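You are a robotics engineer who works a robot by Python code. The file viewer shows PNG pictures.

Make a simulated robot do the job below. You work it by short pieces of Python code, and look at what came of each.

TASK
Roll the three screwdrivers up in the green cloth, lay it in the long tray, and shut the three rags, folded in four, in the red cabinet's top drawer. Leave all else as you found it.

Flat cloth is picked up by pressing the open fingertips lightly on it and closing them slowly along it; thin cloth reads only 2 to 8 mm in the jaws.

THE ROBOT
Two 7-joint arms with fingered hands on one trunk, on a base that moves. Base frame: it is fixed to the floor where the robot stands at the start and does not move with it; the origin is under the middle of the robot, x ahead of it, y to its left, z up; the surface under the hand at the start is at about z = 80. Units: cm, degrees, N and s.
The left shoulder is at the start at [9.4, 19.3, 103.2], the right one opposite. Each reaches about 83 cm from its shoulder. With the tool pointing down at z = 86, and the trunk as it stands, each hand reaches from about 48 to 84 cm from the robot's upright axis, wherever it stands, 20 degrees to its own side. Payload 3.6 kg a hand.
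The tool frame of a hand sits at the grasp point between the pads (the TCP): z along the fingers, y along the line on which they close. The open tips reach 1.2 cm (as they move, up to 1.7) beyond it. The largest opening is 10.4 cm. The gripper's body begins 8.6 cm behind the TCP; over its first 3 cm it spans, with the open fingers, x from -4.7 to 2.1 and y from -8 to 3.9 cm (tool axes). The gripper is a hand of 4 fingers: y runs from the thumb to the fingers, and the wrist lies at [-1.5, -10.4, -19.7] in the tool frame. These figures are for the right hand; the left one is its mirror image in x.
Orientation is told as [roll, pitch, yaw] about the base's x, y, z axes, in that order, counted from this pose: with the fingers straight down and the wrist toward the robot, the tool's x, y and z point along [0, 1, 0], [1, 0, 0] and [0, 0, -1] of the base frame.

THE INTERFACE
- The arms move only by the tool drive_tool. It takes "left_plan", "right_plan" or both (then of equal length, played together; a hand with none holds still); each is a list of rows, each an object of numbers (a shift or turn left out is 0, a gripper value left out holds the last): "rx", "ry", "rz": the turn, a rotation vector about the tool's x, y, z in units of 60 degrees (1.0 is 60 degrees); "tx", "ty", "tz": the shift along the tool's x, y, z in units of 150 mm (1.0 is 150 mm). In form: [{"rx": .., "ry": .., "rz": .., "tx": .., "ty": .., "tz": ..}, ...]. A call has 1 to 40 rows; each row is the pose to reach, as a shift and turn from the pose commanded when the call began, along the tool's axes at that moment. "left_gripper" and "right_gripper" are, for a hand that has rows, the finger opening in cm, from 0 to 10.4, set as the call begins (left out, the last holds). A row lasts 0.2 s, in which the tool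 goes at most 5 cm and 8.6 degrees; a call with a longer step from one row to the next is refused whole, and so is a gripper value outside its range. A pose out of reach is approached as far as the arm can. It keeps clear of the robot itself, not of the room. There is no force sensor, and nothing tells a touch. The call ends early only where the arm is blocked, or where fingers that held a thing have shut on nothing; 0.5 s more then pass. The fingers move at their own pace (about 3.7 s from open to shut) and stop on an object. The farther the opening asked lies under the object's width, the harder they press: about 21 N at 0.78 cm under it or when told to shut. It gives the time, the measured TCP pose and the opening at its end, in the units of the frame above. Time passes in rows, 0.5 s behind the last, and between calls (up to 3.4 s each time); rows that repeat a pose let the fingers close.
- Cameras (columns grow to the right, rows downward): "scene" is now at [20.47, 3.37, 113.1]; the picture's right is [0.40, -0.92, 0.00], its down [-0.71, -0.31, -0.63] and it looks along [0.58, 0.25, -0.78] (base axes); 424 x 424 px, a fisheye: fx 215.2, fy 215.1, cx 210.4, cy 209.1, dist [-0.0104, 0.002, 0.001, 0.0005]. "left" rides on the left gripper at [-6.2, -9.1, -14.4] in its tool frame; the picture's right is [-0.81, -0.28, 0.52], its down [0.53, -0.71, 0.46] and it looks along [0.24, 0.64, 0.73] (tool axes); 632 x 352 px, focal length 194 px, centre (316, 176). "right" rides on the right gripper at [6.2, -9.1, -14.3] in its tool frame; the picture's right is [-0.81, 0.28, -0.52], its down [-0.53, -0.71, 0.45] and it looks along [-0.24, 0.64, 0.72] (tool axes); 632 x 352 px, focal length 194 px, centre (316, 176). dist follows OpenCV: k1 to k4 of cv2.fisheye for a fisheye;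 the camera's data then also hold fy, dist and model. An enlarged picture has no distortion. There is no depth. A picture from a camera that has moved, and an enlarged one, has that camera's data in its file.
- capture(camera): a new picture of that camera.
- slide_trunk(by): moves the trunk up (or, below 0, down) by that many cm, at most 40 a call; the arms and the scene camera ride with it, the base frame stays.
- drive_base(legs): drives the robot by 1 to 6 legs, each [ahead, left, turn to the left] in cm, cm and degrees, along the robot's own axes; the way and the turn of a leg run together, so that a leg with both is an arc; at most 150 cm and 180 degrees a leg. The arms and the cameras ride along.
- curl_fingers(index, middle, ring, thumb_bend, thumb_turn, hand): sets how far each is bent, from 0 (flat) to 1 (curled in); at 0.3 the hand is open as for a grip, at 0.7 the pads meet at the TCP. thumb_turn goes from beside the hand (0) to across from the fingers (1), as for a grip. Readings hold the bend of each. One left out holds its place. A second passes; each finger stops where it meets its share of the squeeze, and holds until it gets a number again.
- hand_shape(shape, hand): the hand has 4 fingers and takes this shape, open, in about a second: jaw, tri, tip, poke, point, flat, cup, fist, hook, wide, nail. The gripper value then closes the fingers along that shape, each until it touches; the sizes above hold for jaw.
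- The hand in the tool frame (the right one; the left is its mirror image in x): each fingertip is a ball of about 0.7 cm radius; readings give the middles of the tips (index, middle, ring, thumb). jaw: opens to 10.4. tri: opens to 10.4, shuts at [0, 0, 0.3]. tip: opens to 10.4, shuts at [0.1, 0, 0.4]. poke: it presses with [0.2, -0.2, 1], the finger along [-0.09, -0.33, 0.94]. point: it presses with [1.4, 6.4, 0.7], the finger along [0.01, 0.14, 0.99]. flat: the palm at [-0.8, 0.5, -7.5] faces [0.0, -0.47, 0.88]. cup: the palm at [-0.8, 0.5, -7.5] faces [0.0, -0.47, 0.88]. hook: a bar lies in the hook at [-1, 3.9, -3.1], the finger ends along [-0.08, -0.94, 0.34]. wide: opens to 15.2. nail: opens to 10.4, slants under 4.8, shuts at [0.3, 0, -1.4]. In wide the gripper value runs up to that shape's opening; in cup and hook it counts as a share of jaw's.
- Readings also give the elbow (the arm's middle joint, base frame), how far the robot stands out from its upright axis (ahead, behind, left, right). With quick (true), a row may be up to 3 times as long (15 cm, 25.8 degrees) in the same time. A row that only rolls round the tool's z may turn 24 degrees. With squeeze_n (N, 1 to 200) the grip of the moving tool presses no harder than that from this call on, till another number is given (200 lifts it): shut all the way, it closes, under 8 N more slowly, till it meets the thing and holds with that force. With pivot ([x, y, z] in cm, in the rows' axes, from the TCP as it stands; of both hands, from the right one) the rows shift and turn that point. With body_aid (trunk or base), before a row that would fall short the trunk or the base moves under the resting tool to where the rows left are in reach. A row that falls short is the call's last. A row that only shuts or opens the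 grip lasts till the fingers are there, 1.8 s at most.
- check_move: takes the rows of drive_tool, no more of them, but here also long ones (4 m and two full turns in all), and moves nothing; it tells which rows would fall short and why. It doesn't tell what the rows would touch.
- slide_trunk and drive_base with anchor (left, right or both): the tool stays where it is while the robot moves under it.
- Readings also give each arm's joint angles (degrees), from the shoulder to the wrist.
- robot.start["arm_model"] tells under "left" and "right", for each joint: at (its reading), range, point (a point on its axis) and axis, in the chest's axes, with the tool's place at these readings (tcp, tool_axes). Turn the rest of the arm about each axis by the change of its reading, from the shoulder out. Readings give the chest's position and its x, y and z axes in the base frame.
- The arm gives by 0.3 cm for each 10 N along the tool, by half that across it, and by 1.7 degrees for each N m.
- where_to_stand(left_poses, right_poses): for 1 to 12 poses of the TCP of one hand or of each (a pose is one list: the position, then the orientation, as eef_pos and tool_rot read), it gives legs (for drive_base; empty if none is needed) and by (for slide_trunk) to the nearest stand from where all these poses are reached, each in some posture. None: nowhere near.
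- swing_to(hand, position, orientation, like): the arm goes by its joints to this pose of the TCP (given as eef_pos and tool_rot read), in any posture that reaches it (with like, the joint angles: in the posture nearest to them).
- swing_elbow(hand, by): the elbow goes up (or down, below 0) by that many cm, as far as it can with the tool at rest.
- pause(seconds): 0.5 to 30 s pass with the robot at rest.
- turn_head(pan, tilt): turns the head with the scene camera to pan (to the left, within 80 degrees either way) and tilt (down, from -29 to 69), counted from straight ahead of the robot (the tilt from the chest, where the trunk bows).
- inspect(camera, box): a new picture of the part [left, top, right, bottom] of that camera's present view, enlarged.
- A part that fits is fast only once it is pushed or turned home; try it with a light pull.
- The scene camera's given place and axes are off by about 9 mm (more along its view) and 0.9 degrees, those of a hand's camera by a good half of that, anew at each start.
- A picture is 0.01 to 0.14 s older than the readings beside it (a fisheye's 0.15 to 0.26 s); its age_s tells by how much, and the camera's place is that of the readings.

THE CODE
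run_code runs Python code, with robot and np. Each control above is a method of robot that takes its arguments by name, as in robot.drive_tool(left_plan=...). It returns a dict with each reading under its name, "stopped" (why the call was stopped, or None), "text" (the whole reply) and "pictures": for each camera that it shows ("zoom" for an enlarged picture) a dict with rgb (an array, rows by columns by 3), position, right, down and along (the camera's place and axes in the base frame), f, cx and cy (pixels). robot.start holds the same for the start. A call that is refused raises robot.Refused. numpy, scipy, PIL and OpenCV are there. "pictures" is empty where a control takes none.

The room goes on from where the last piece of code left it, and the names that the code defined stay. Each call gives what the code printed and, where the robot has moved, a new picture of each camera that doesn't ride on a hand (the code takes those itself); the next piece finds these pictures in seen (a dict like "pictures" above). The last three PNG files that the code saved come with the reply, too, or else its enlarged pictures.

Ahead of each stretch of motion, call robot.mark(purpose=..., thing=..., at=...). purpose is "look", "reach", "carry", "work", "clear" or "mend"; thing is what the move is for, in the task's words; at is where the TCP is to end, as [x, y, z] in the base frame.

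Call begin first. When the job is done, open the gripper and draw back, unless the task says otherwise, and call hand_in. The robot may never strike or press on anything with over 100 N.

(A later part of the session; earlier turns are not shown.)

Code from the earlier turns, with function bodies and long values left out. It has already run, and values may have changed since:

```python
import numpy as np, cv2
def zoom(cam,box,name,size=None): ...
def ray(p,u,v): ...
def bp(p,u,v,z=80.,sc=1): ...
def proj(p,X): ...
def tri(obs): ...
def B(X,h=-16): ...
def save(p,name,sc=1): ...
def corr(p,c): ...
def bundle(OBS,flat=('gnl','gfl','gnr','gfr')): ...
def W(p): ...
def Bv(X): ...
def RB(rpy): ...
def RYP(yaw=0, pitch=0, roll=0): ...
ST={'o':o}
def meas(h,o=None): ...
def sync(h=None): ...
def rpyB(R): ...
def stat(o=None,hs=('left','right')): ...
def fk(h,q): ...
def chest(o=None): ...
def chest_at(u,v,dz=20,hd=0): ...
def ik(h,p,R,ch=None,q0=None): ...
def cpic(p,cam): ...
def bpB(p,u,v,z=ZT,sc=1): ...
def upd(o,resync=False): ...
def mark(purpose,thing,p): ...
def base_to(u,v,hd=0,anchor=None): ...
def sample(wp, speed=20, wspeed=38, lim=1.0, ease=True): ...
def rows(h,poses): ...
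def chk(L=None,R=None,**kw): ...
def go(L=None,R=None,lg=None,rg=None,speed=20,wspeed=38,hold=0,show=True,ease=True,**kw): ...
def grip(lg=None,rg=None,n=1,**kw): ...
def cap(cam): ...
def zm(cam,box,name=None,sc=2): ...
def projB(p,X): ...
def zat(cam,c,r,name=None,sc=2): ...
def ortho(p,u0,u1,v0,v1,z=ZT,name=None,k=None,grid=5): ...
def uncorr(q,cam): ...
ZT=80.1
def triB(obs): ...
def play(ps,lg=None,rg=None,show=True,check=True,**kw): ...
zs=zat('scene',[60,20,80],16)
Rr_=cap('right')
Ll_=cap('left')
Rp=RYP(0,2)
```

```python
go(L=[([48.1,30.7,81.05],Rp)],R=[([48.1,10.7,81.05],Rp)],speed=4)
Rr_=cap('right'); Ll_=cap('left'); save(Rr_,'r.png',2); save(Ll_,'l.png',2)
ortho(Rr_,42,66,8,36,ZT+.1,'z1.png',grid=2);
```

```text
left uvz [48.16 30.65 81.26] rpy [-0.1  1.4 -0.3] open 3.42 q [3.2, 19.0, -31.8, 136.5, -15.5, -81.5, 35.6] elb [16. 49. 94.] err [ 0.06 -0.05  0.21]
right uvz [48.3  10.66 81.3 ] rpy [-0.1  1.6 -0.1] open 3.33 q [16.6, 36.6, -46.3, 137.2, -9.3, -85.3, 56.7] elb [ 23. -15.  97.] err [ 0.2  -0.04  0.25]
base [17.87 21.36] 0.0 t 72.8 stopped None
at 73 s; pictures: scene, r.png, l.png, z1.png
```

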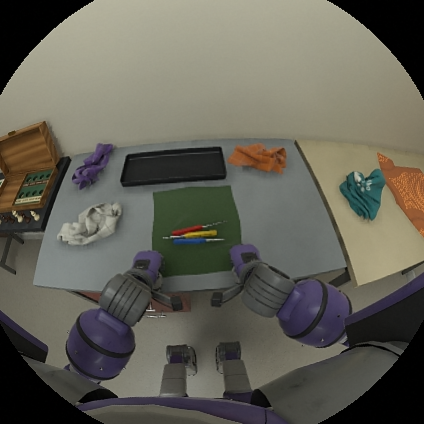

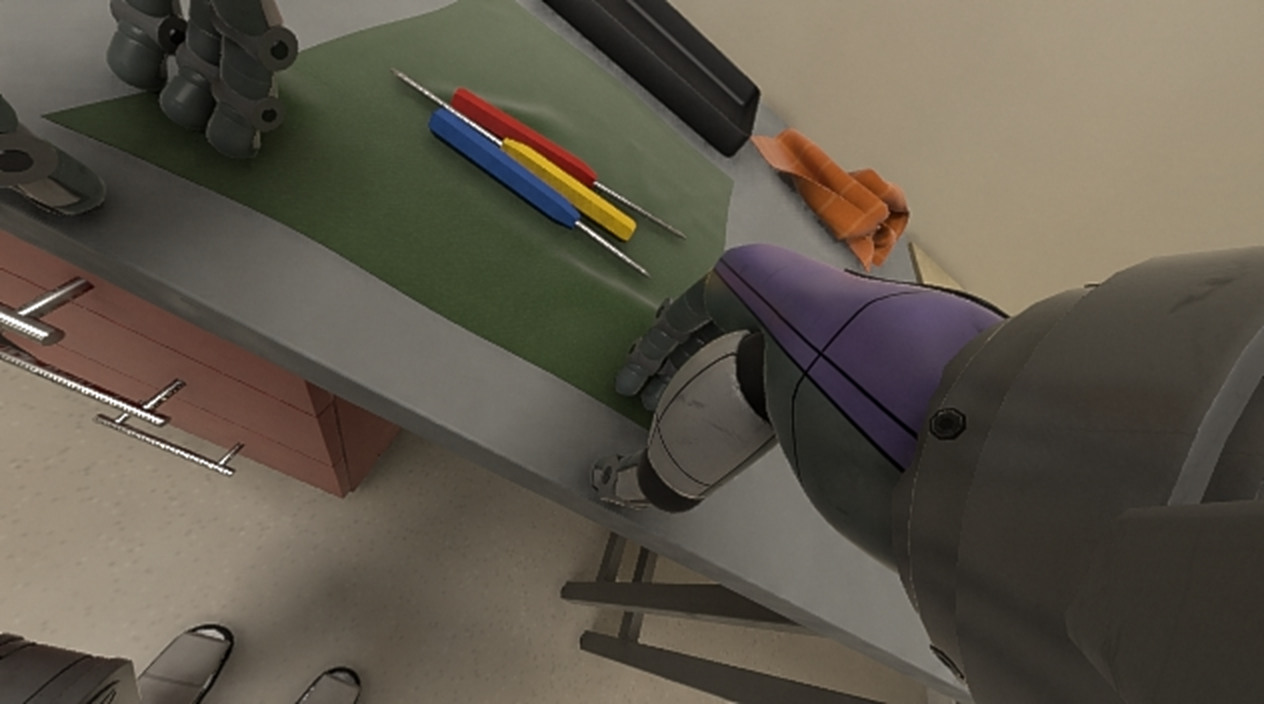

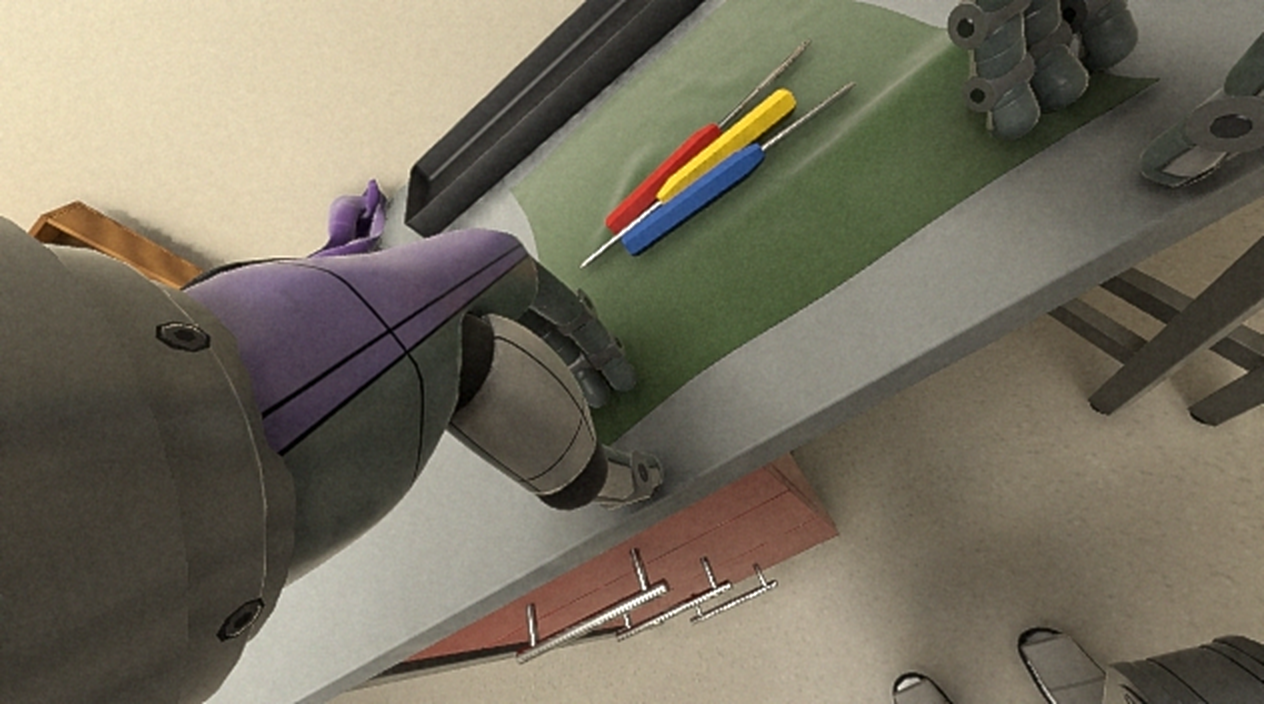

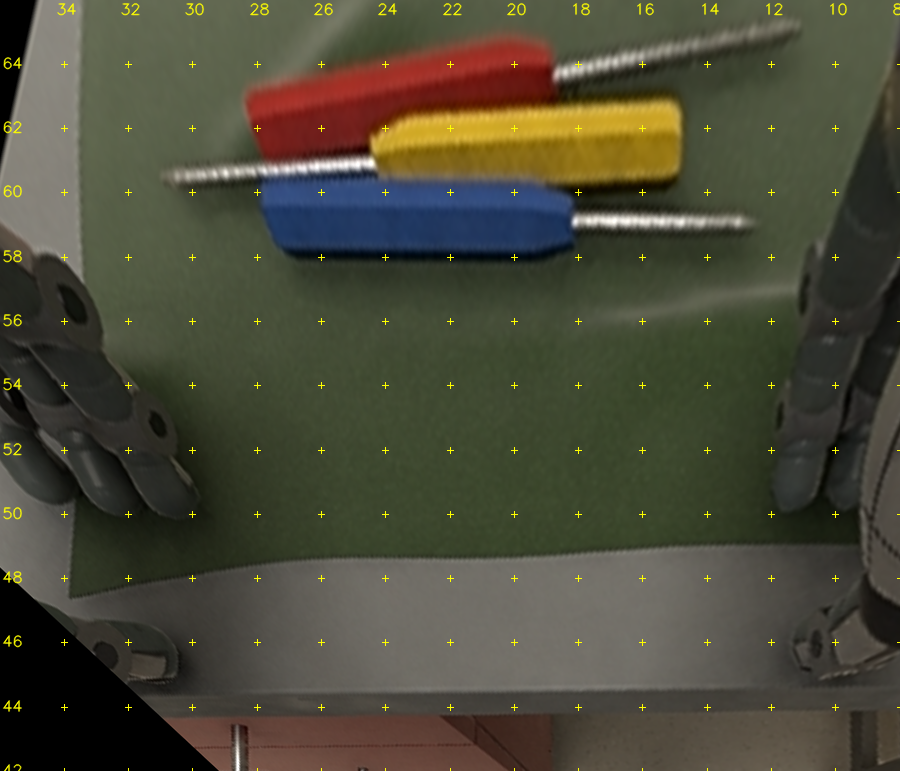

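```python
Rp=RYP(0,1.5)
go(L=[([48.4,30.7,82],Rp),([50.8,30.7,82],Rp),([51.1,30.7,81.0],Rp,4)],R=[([48.5,10.7,82],Rp),([51.7,10.7,82],Rp),([52.0,10.7,81.0],Rp,4)],speed=7)
mark('work','green cloth',[51.8,20.7,81.1])
go(L=[([51.4,30.7,81.05],Rp)],R=[([52.2,10.7,81.05],Rp)],speed=.3,lg=0,rg=0,hold=3,squeeze_n=20,ease=False)
print(ST['o']['left_fingertips'],ST['o']['right_fingertips'])
zm('right',[0,20,160,120],'z1.png',2); zm('left',[470,10,630,110],'z2.png',2); save(cap('right'),'r.png',2)
```

```text
left uvz [51.2  30.65 81.25] rpy [-0.1  1.1 -0.2] open 3.42 q [8.1, 17.4, -30.2, 132.6, -12.5, -81.9, 33.9] elb [19. 48. 93.] err [ 0.1  -0.05  0.25]
right uvz [52.09 10.63 81.27] rpy [ 0.   1.4 -0.1] open 3.31 q [22.3, 35.0, -44.7, 132.1, -4.2, -84.5, 54.7] elb [ 26. -14.  97.] err [ 0.09 -0.07  0.27]
base [17.87 21.36] 0.0 t 74.4 stopped None
left uvz [51.39 30.68 81.24] rpy [-0.1  1.2 -0.3] open 0.0 q [8.6, 17.3, -30.0, 132.3, -11.9, -82.1, 33.7] elb [19. 48. 93.] err [-0.01 -0.02  0.19]
right uvz [52.23 10.68 81.31] rpy [ 0.1  1.5 -0.1] open 0.0 q [22.6, 34.8, -44.5, 132.0, -3.9, -84.5, 54.6] elb [ 26. -14.  96.] err [ 0.03 -0.02  0.26]
base [17.87 21.36] 0.0 t 78.1 stopped None
[[-0.58, 0.33, 0.4], [0.89, -0.1, 0.4], [2.82, 0.03, -0.02], [0.03, -0.3, 0.35]] [[0.8, 0.56, 0.48], [-1.17, 0.09, 0.42], [-2.82, -0.07, -0.02], [-0.05, -0.6, 0.39]]
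at 78 s; pictures: scene, z1.png, z2.png, r.png
```

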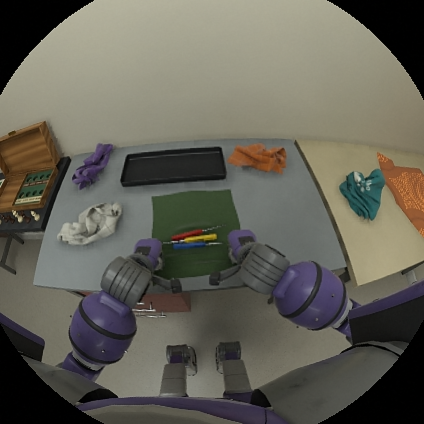

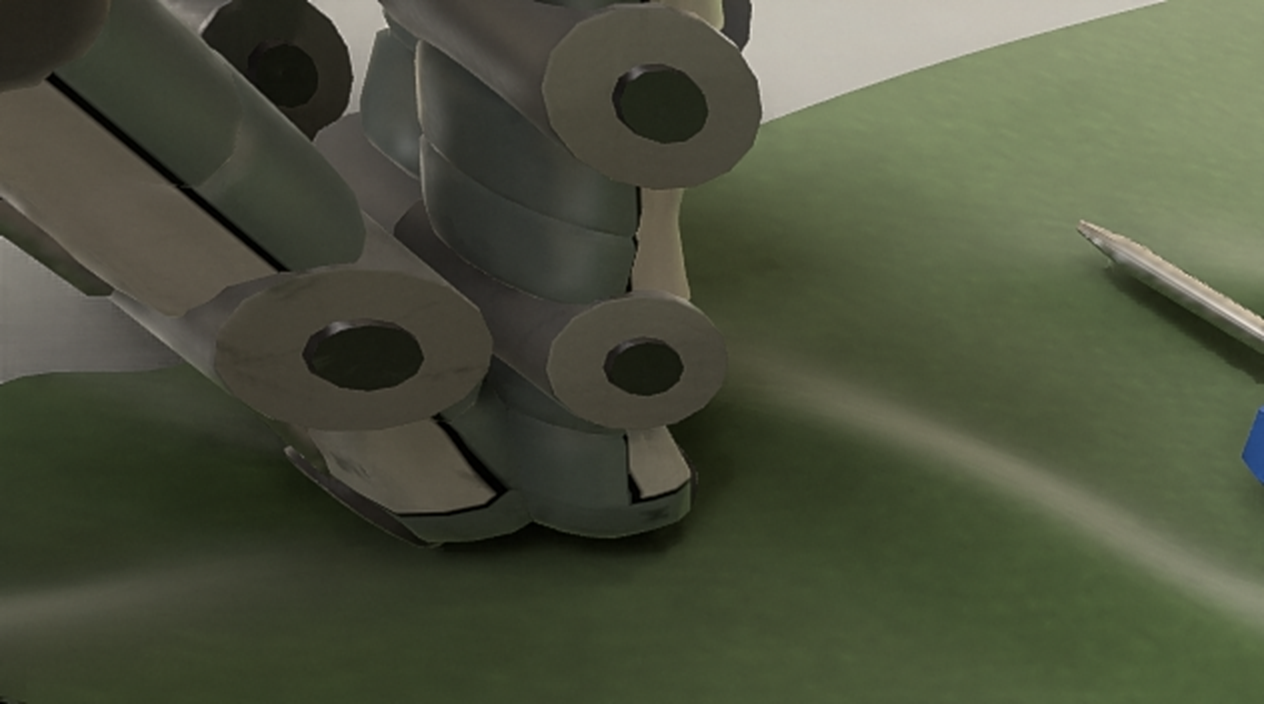

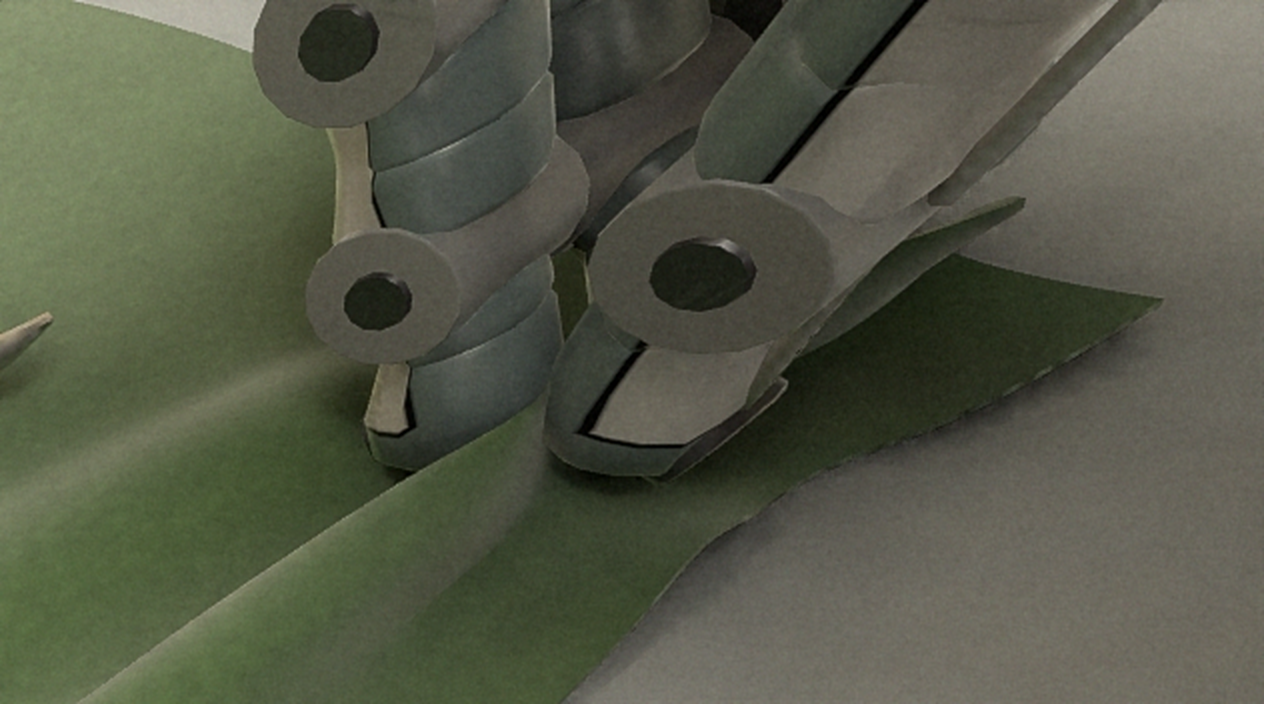

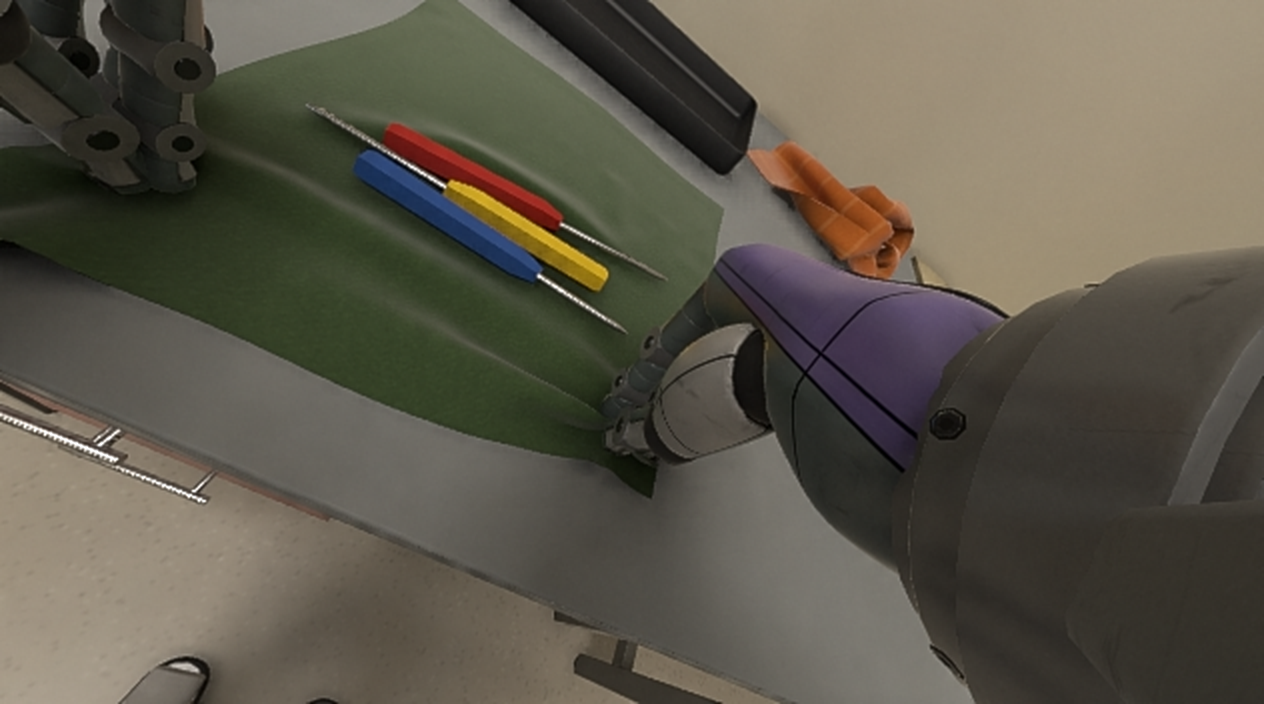

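```python
Ll_=cap('left'); Rr_=cap('right')
print(bpB(Rr_,0,241,ZT+.1,2),bpB(Rr_,100,283,ZT+.1,2))
a=ortho(Ll_,42,64,18,40,ZT+.1,None,k=25,grid=2); b=ortho(Rr_,42,64,18,40,ZT+.1,None,k=25,grid=2); save(np.hstack([a,b]),'z1.png')
```

```text
[47.28 30.67 80.2 ] [47.48 28.35 80.2 ]
at 78 s; pictures: z1.png
```

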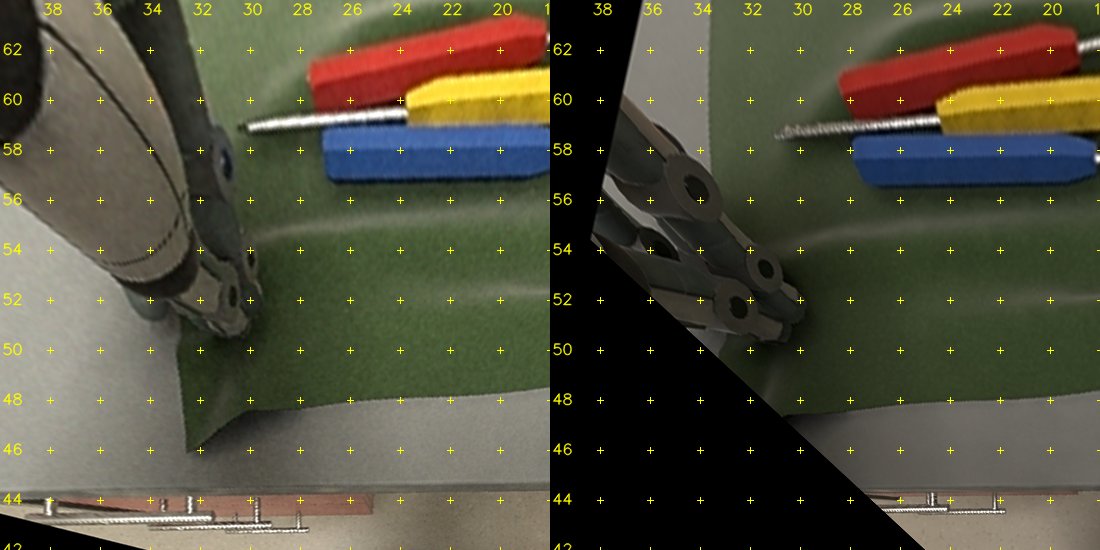

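```python
def gap(h,o=None):
    f=np.array((o or ST['o'])[h+'_fingertips']); return np.round([f[0,1]-f[3,1],f[1,1]-f[3,1]],2)
mark('mend','green cloth',[50.2,30.3,81.0])
Rl=RYP(0,0)
go(L=[([51.3,30.6,82.2],Rl)],speed=6,show=False)
go(L=[([50.2,30.3,82.2],Rl)],speed=1.2,lg=3.4,show=False,ease=False)
go(L=[([50.2,30.3,80.9],Rl)],speed=4); print(ST['o']['left_fingertips'])
grip(lg=0,squeeze_n=20); print(ST['o']['left_fingertips'],gap('left'),gap('right'))
zm('right',[0,20,160,120],'z1.png',2); save(cap('left'),'l.png',2)
```

```text
left uvz [50.23 30.28 81.26] rpy [-0.3 -0.2 -0.2] open 3.16 q [5.7, 17.5, -31.3, 133.8, -15.2, -80.1, 34.9] elb [17. 49. 94.] err [ 0.03 -0.02  0.36]
base [17.87 21.36] 0.0 t 81.3 stopped None
[[-0.55, 2.39, 0.38], [1.07, 2.42, 0.36], [2.73, 2.4, 0.11], [-0.04, -2.52, 0.2]]
left uvz [50.22 30.19 81.27] rpy [-0.3 -0.1 -0.2] open 0.0 q [5.8, 17.4, -31.3, 133.8, -15.1, -80.1, 34.9] elb [17. 48. 93.] err [ 0.02 -0.11  0.37]
base [17.87 21.36] 0.0 t 83.2 stopped None
[[-0.45, 0.4, 0.37], [1.1, 0.16, 0.37], [2.73, -0.03, 0.01], [0.07, -0.84, 0.33]] [1.24 1.  ] [1.16 0.69]
at 83 s; pictures: scene, z1.png, l.png
```

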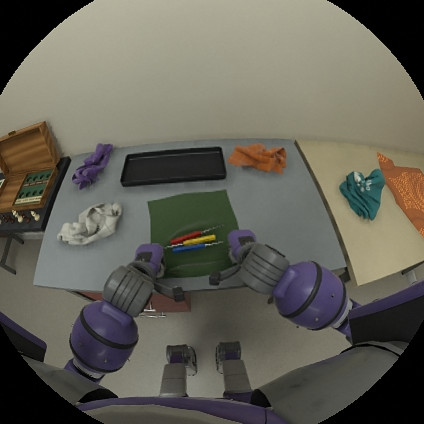

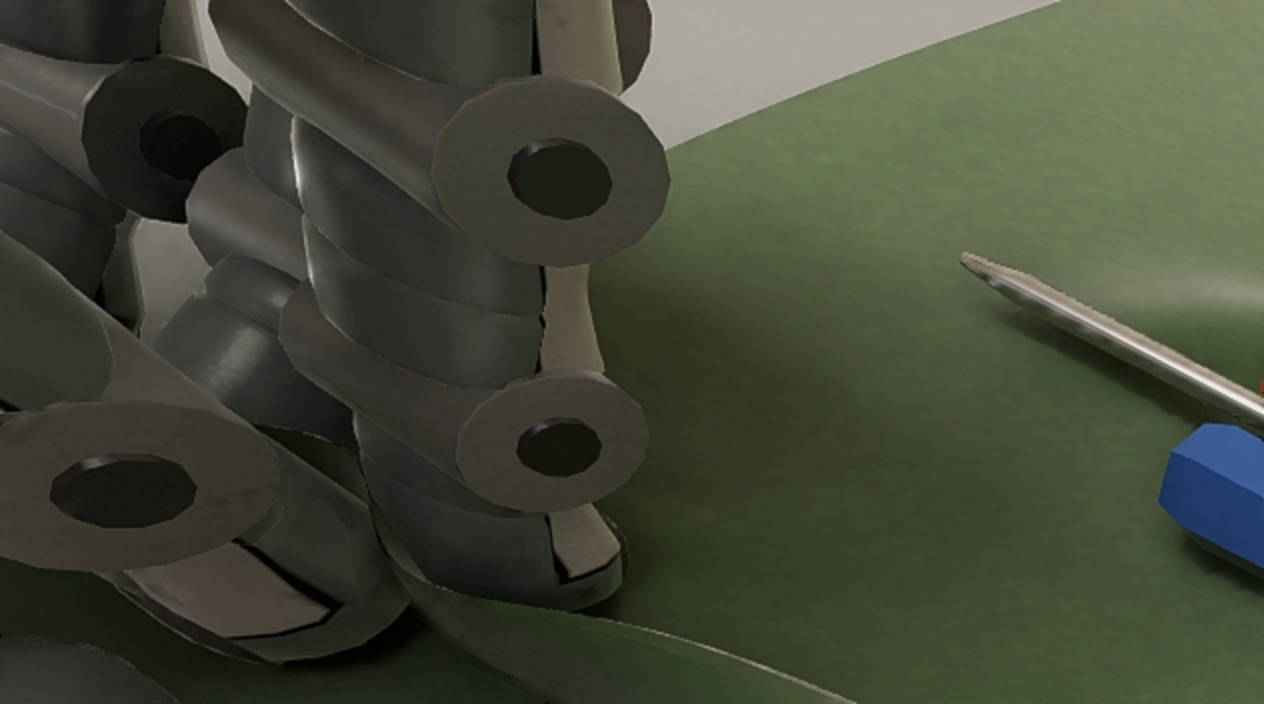

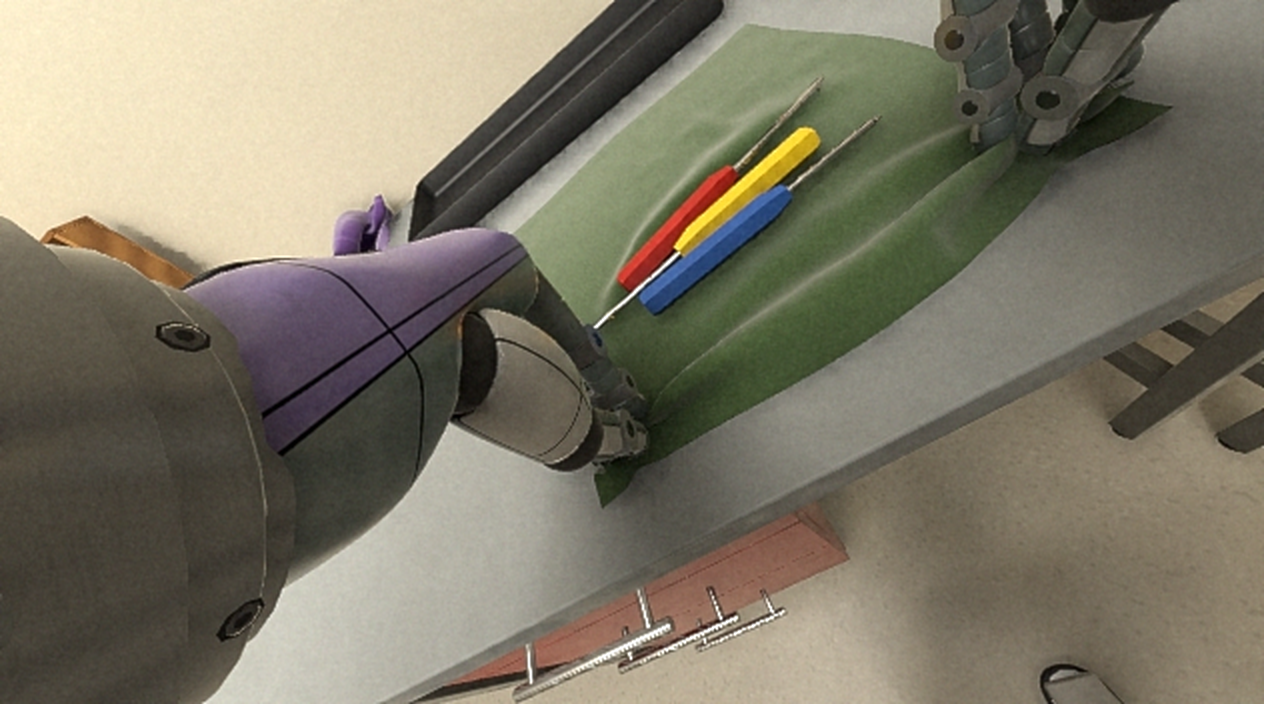

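```python
zs=zat('scene',[60,20,80],16); ortho(zs,44,80,2,38,ZT+.7,'z2.png',grid=2);
```

```text
at 83 s; pictures: z2.png
```

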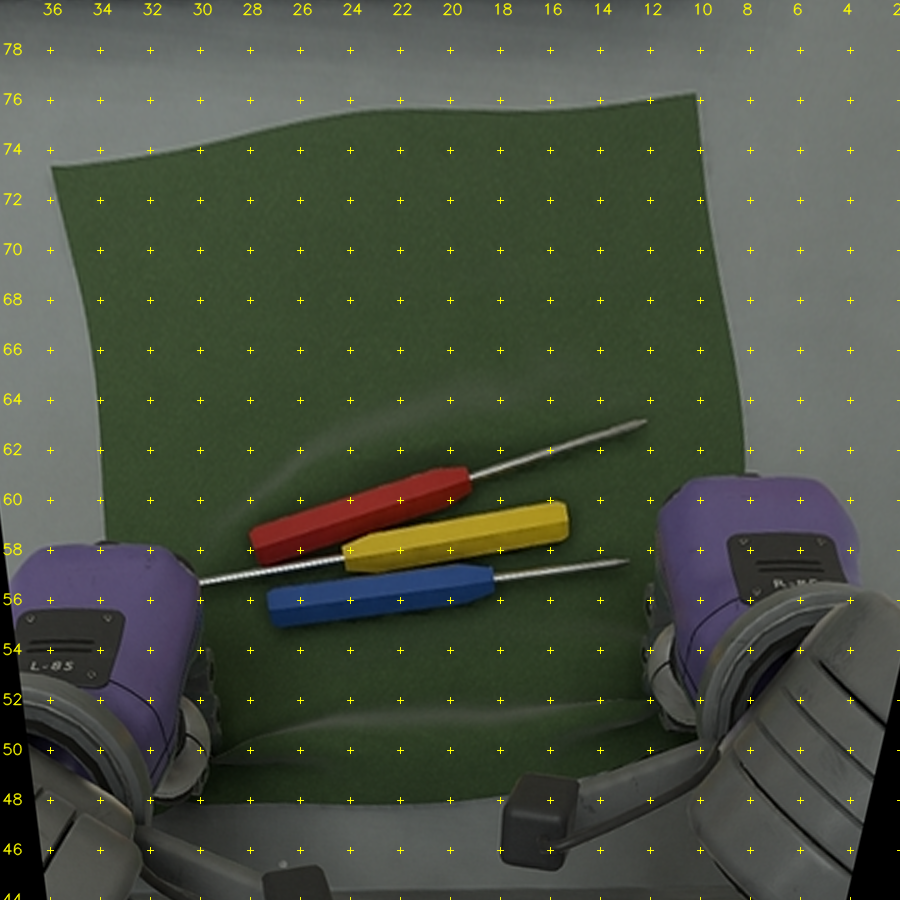

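```python
mark('work','green cloth',[57.5,21,88.5])
go(L=[([50.8,30.4,83.5],RYP(1,0)),([53,30.7,86.5],RYP(3,4)),([56.2,31,88.5],RYP(6,10))],
   R=[([52.8,10.7,83.5],RYP(1,1)),([55,10.9,86.5],RYP(3,4)),([58.2,11.2,88.5],RYP(6,10))],speed=7)
print(gap('left'),gap('right'))
save(cap('right'),'r.png',2); save(cap('left'),'l.png',2); zs=zat('scene',[62,21,82],15,'z1.png')
```

```text
left uvz [56.21 30.97 88.61] rpy [-0.1  9.9  6.1] open 0.0 q [30.5, 12.9, -27.8, 130.8, 0.0, -109.8, 35.7] elb [30. 46. 93.] err [ 0.01 -0.03  0.11]
right uvz [58.2  11.2  88.52] rpy [0.  9.8 5.9] open 0.0 q [41.6, 28.9, -37.3, 127.5, 19.9, -100.4, 42.3] elb [ 35. -11.  97.] err [-0.   -0.    0.02]
base [17.87 21.36] 0.0 t 85.6 stopped None
[1.18 0.98] [1.16 0.69]
at 87 s; pictures: scene, r.png, l.png, z1.png
```

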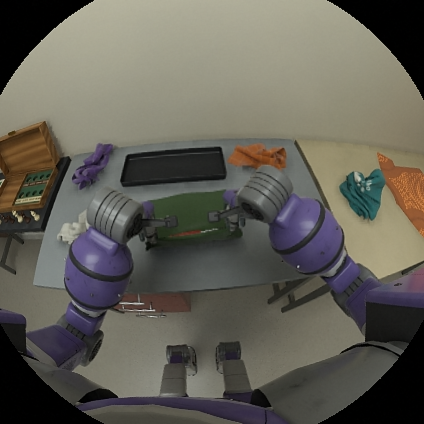

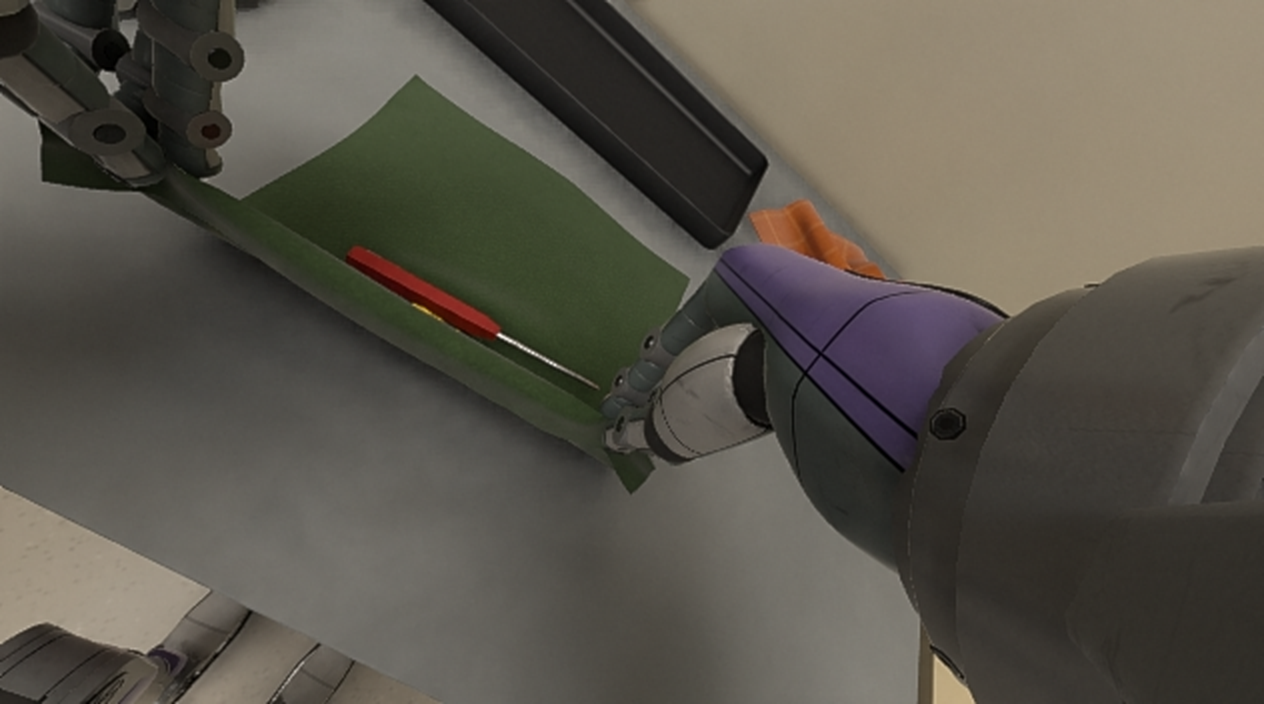

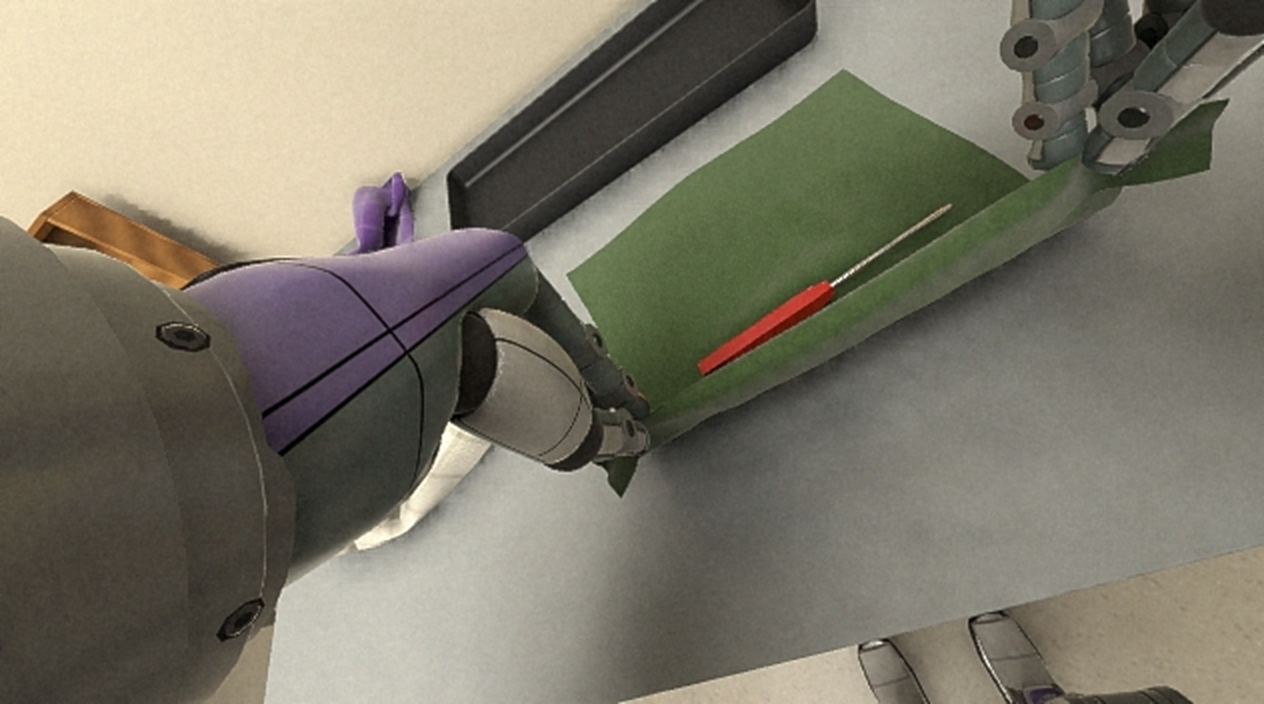

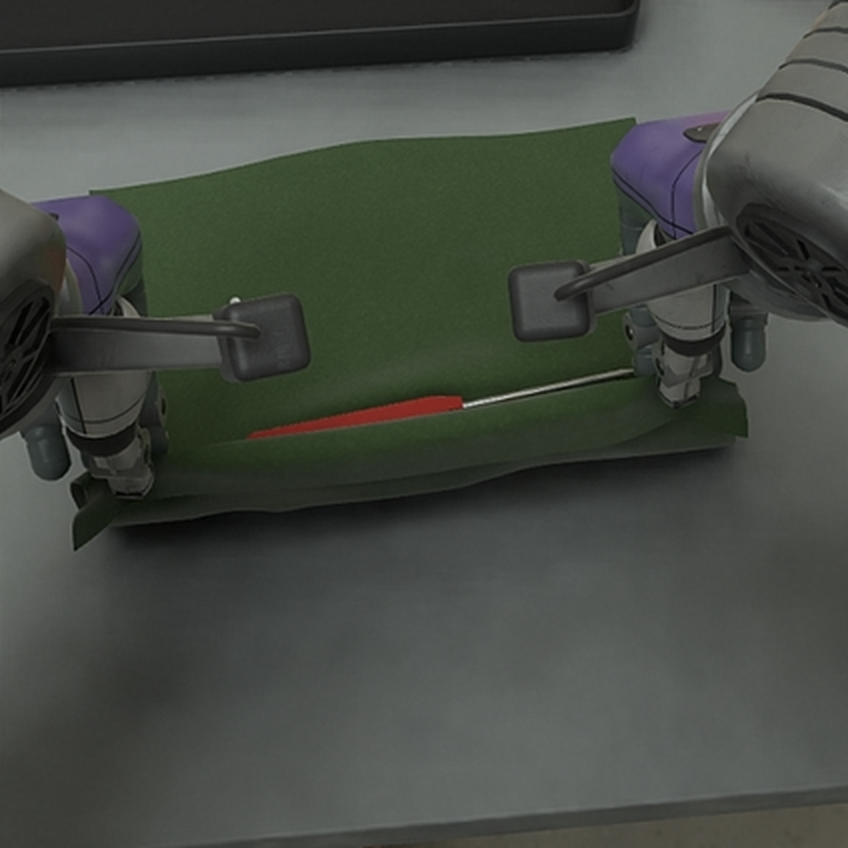

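```python
Ll_=cap('left'); Rr_=cap('right')
print('red tip',triB([(Ll_,950,205,2),(Rr_,598,387,2)]),'neck',triB([(Ll_,830,291,2),(Rr_,497,333,2),(zs,462,404,2)]),'butt',triB([(Ll_,702,367,2),(Rr_,352,255,2)]))
print('far corners',bpB(zs,89,191,ZT,2),bpB(zs,635,118,ZT,2),bpB(zs,385,141,ZT,2),'pocket',bpB(zs,115,527,81.3,2),bpB(zs,420,495,81.3,2),bpB(zs,730,447,81.3,2))
```

```text
red tip (array([61.86, 12.24, 81.76]), [0.05, 0.05]) neck (array([60.67, 19.32, 81.61]), [0.1, 0.02, 0.08]) butt (array([59.32, 27.65, 82.14]), [0.19, 0.19])
far corners [74.13 36.17 80.1 ] [76.77 10.03 80.1 ] [76.17 22.25 80.1 ] pocket [56.43 33.27 81.3 ] [56.93 21.21 81.3 ] [58.14  8.43 81.3 ]
at 91 s; pictures: none, as the robot has not moved
```

```python
mark('work','green cloth',[63.4,21.7,82.2])
go(L=[([59.8,31.3,87],RYP(7,18)),([62,31.6,84.3],RYP(7,27)),([62.3,31.6,82.2],RYP(7,33))],
   R=[([62,11.6,87],RYP(7,18)),([64.3,11.9,84.3],RYP(7,27)),([64.6,11.9,82.2],RYP(7,33))],speed=7)
print(gap('left'),gap('right'))
save(cap('right'),'r.png',2); save(cap('left'),'l.png',2); zs=zat('scene',[62,21,82],15,'z1.png')
```

```text
left uvz [62.37 31.52 82.29] rpy [-0.4 32.8  6.7] open 0.0 q [48.7, 13.4, -28.5, 93.7, 22.7, -107.1, 36.7] elb [39. 46. 97.] err [ 0.07 -0.08  0.09]
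right uvz [64.61 11.86 82.2 ] rpy [-0.2 33.1  6.8] open 0.0 q [57.5, 16.5, -38.8, 85.6, 32.0, -101.0, 29.2] elb [ 43.  -5. 100.] err [ 0.01 -0.04  0.  ]
base [17.87 21.36] 0.0 t 93.4 stopped None
[1.18 0.98] [1.16 0.69]
at 93 s; pictures: scene, r.png, l.png, z1.png
```

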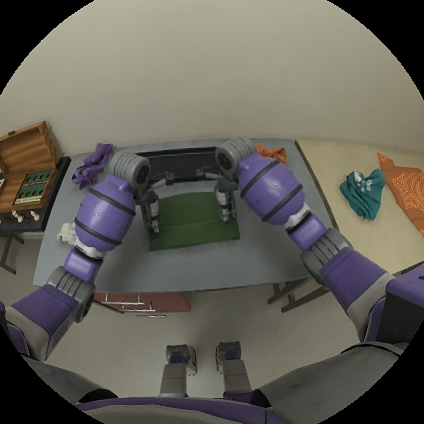

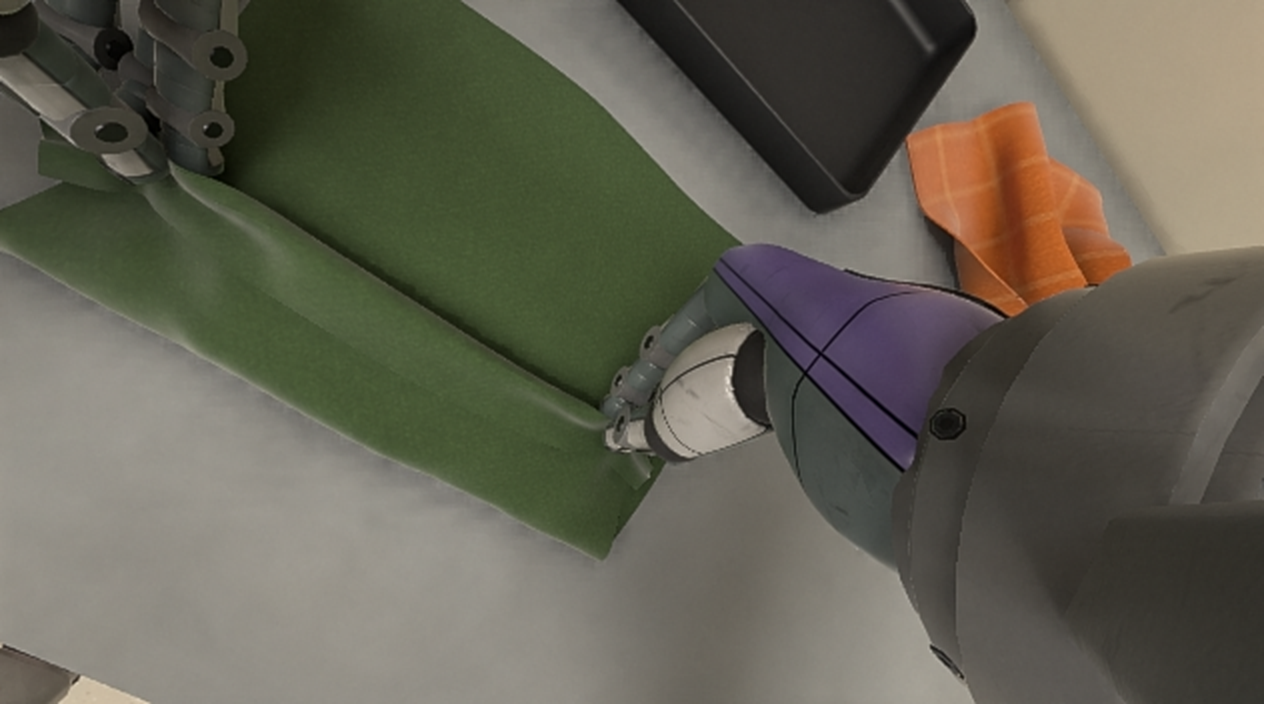

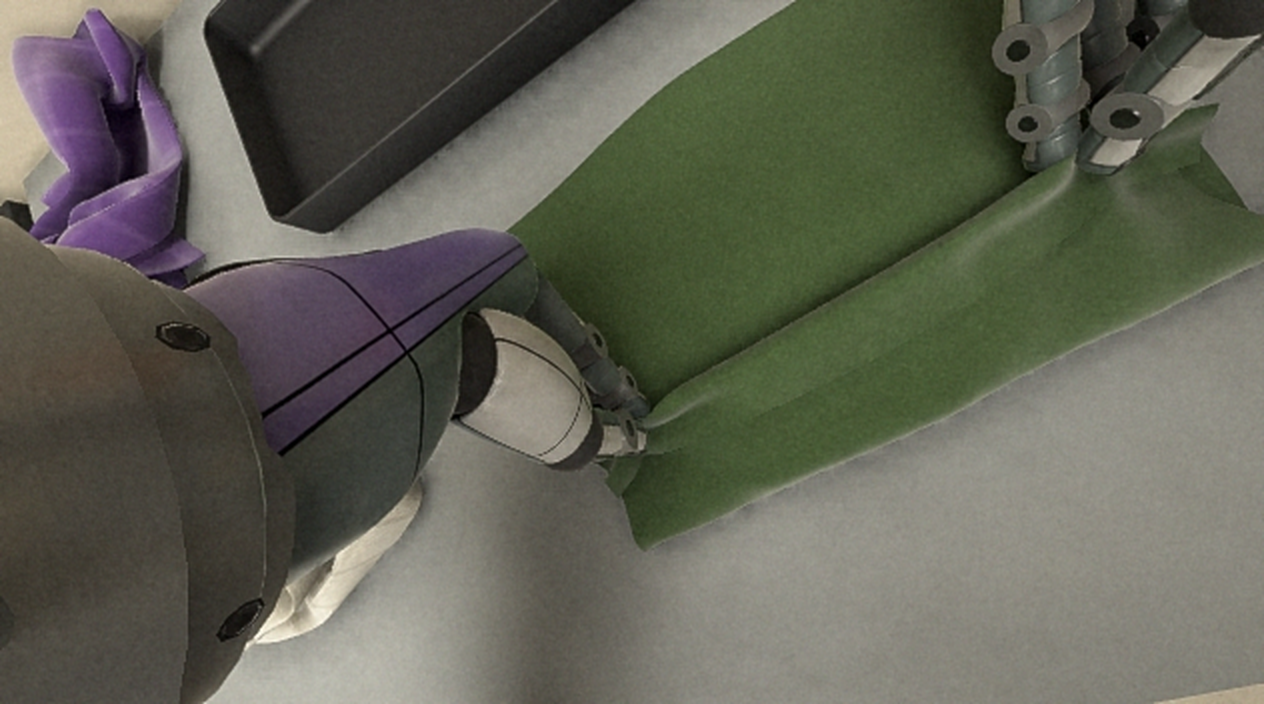

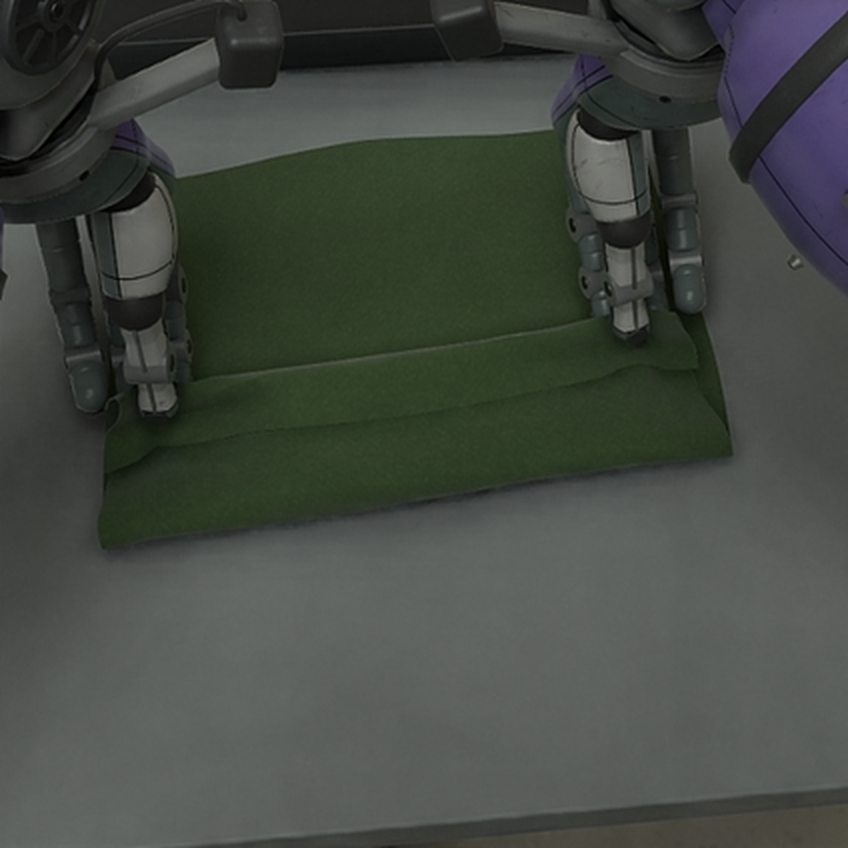

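```python
def Rax(yaw,p,roll=0): return RYP(yaw,p,roll)
import itertools
for bu,bv,dz in [(18,21.4,20),(24,21.4,20),(24,30,20),(24,30,27),(26,38,27)]:
    ch=chest_at(bu,bv,dz)
    for roll in (0,25,45):
        out=[]; q=None
        for p in (-40,0,45,60,75,90):
            q,e,el=ik('right',[60+p/20,22,82+max(0,p-30)/15],RYP(7,p,roll),ch,q); out.append((p,e,int(q[3]),int(q[5]),int(el[2])))
        print(bu,bv,dz,roll,out)
```

```text
18 21.4 20 0 [(-40, 0.0, 110, -30, 93), (0, 0.0, 113, -80, 92), (45, 0.0, 68, -112, 100), (60, 0.0, 36, -106, 108), (75, 3.54, 11, -106, 112), (90, 8.0, 11, -113, 112)]
18 21.4 20 25 [(-40, 0.0, 110, -7, 93), (0, 0.0, 114, -60, 96), (45, 0.0, 77, -71, 108), (60, 0.0, 54, -82, 110), (75, 0.93, 11, -97, 111), (90, 5.04, 11, -106, 111)]
18 21.4 20 45 [(-40, 0.0, 100, -20, 93), (0, 0.0, 108, 28, 113), (45, 0.0, 83, -30, 117), (60, 0.0, 67, -58, 112), (75, 0.0, 44, -82, 109), (90, 1.56, 11, -100, 110)]
24 21.4 20 0 [(-40, 0.0, 115, -25, 96), (0, 0.0, 122, -79, 92), (45, 1.18, 85, -115, 97), (60, 3.09, 50, -115, 103), (75, 0.56, 21, -115, 109), (90, 3.6, 9, -115, 110)]
24 21.4 20 25 [(-40, 0.0, 115, -2, 96), (0, 0.0, 124, -62, 95), (45, 0.0, 94, -72, 107), (60, 0.0, 77, -77, 109), (75, 0.0, 54, -90, 109), (90, 0.61, 11, -107, 109)]
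24 21.4 20 45 [(-40, 0.0, 106, 18, 97), (0, 0.0, 118, -38, 96), (45, 0.0, 98, -62, 103), (60, 0.0, 86, -68, 105), (75, 0.0, 70, -79, 106), (90, 0.0, 50, -92, 107)]
24 30 20 0 [(-40, 0.0, 121, -9, 98), (0, 0.0, 130, -80, 93), (45, 0.0, 94, -105, 102), (60, 0.0, 75, -99, 108), (75, 0.0, 49, -99, 112), (90, 1.7, 11, -113, 110)]
24 30 20 25 [(-40, 0.0, 117, 5, 98), (0, 0.0, 127, -57, 96), (45, 0.0, 97, -77, 106), (60, 0.0, 81, -78, 110), (75, 0.0, 60, -91, 110), (90, 0.0, 25, -109, 109)]
24 30 20 45 [(-40, 0.0, 106, -40, 95), (0, 0.0, 117, -26, 102), (45, 0.0, 99, -60, 106), (60, 0.0, 86, -71, 107), (75, 0.0, 71, -82, 108), (90, 0.0, 52, -95, 108)]
24 30 27 0 [(-40, 0.0, 104, 8, 103), (0, 0.0, 116, -64, 99), (45, 0.0, 80, -107, 102), (60, 0.0, 56, -112, 106), (75, 0.99, 11, -103, 115), (90, 5.55, 11, -111, 115)]
24 30 27 25 [(-40, 0.0, 99, 16, 103), (0, 0.0, 112, -43, 103), (45, 0.0, 82, -68, 112), (60, 0.0, 63, -77, 113), (75, 0.0, 29, -93, 113), (90, 3.61, 11, -104, 114)]
24 30 27 45 [(-40, 0.0, 86, 37, 105), (0, 0.0, 101, -12, 108), (45, 0.0, 83, -58, 109), (60, 0.0, 69, -71, 110), (75, 0.0, 48, -84, 112), (90, 0.97, 11, -99, 113)]
26 38 27 0 [(-40, 0.0, 107, 10, 104), (0, 0.0, 121, -61, 101), (45, 0.0, 89, -98, 106), (60, 0.0, 69, -91, 113), (75, 0.0, 37, -96, 115), (90, 3.3, 11, -107, 114)]
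26 38 27 25 [(-40, 0.0, 98, 26, 107), (0, 0.0, 113, -34, 108), (45, 0.0, 87, -69, 112), (60, 0.0, 69, -77, 114), (75, 0.0, 43, -92, 114), (90, 2.25, 11, -105, 114)]
26 38 27 45 [(-40, 0.0, 82, -58, 101), (0, 0.0, 99, -41, 104), (45, 0.0, 84, -64, 110), (60, 0.0, 71, -73, 112), (75, 0.0, 52, -85, 113), (90, 0.27, 11, -102, 113)]
at 93 s; pictures: none, as the robot has not moved
```

```python
mark('clear','green cloth',[62,22,87])
grip(lg=2.4,rg=2.4,show=False)
mark('reach','screwdrivers in the green cloth',[59.7,22.3,85])
go(L=[([63.5,32,85],RYP(7,31),8),([60,38,90],RYP(4,12)),([56,43,90],RYP(-5,0))],
   R=[([65.8,12,85],RYP(7,31),8),([63,16,87.5],RYP(7,14,4)),([59.7,22.0,86],RYP(7,0,6))],lg=6,rg=7.6)
Ll_=cap('left'); Rr_=cap('right')
save(Rr_,'r.png',2); save(Ll_,'l.png',2); ortho(Rr_,48,80,6,38,ZT+1.2,'z1.png',grid=2); print(ST['o']['right_fingertips'])
```

```text
left uvz [56.   42.95 90.07] rpy [-0.1 -0.1 -5.2] open 6.03 q [15.4, 40.4, -7.9, 139.2, 24.6, -84.2, 29.7] elb [23. 61. 99.] err [ 0.   -0.05  0.07]
right uvz [59.69 21.99 85.96] rpy [5.9 0.3 7. ] open 7.48 q [40.7, 17.7, -48.7, 119.7, 3.6, -88.2, 49.0] elb [35. -5. 95.] err [-0.01 -0.01 -0.04]
base [17.88 21.35] 0.0 t 96.7 stopped None
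[[0.58, 4.43, 0.4], [-1.09, 4.53, 0.46], [-2.84, 4.51, 0.04], [0.01, -4.62, 0.35]]
at 97 s; pictures: scene, r.png, l.png, z1.png
```

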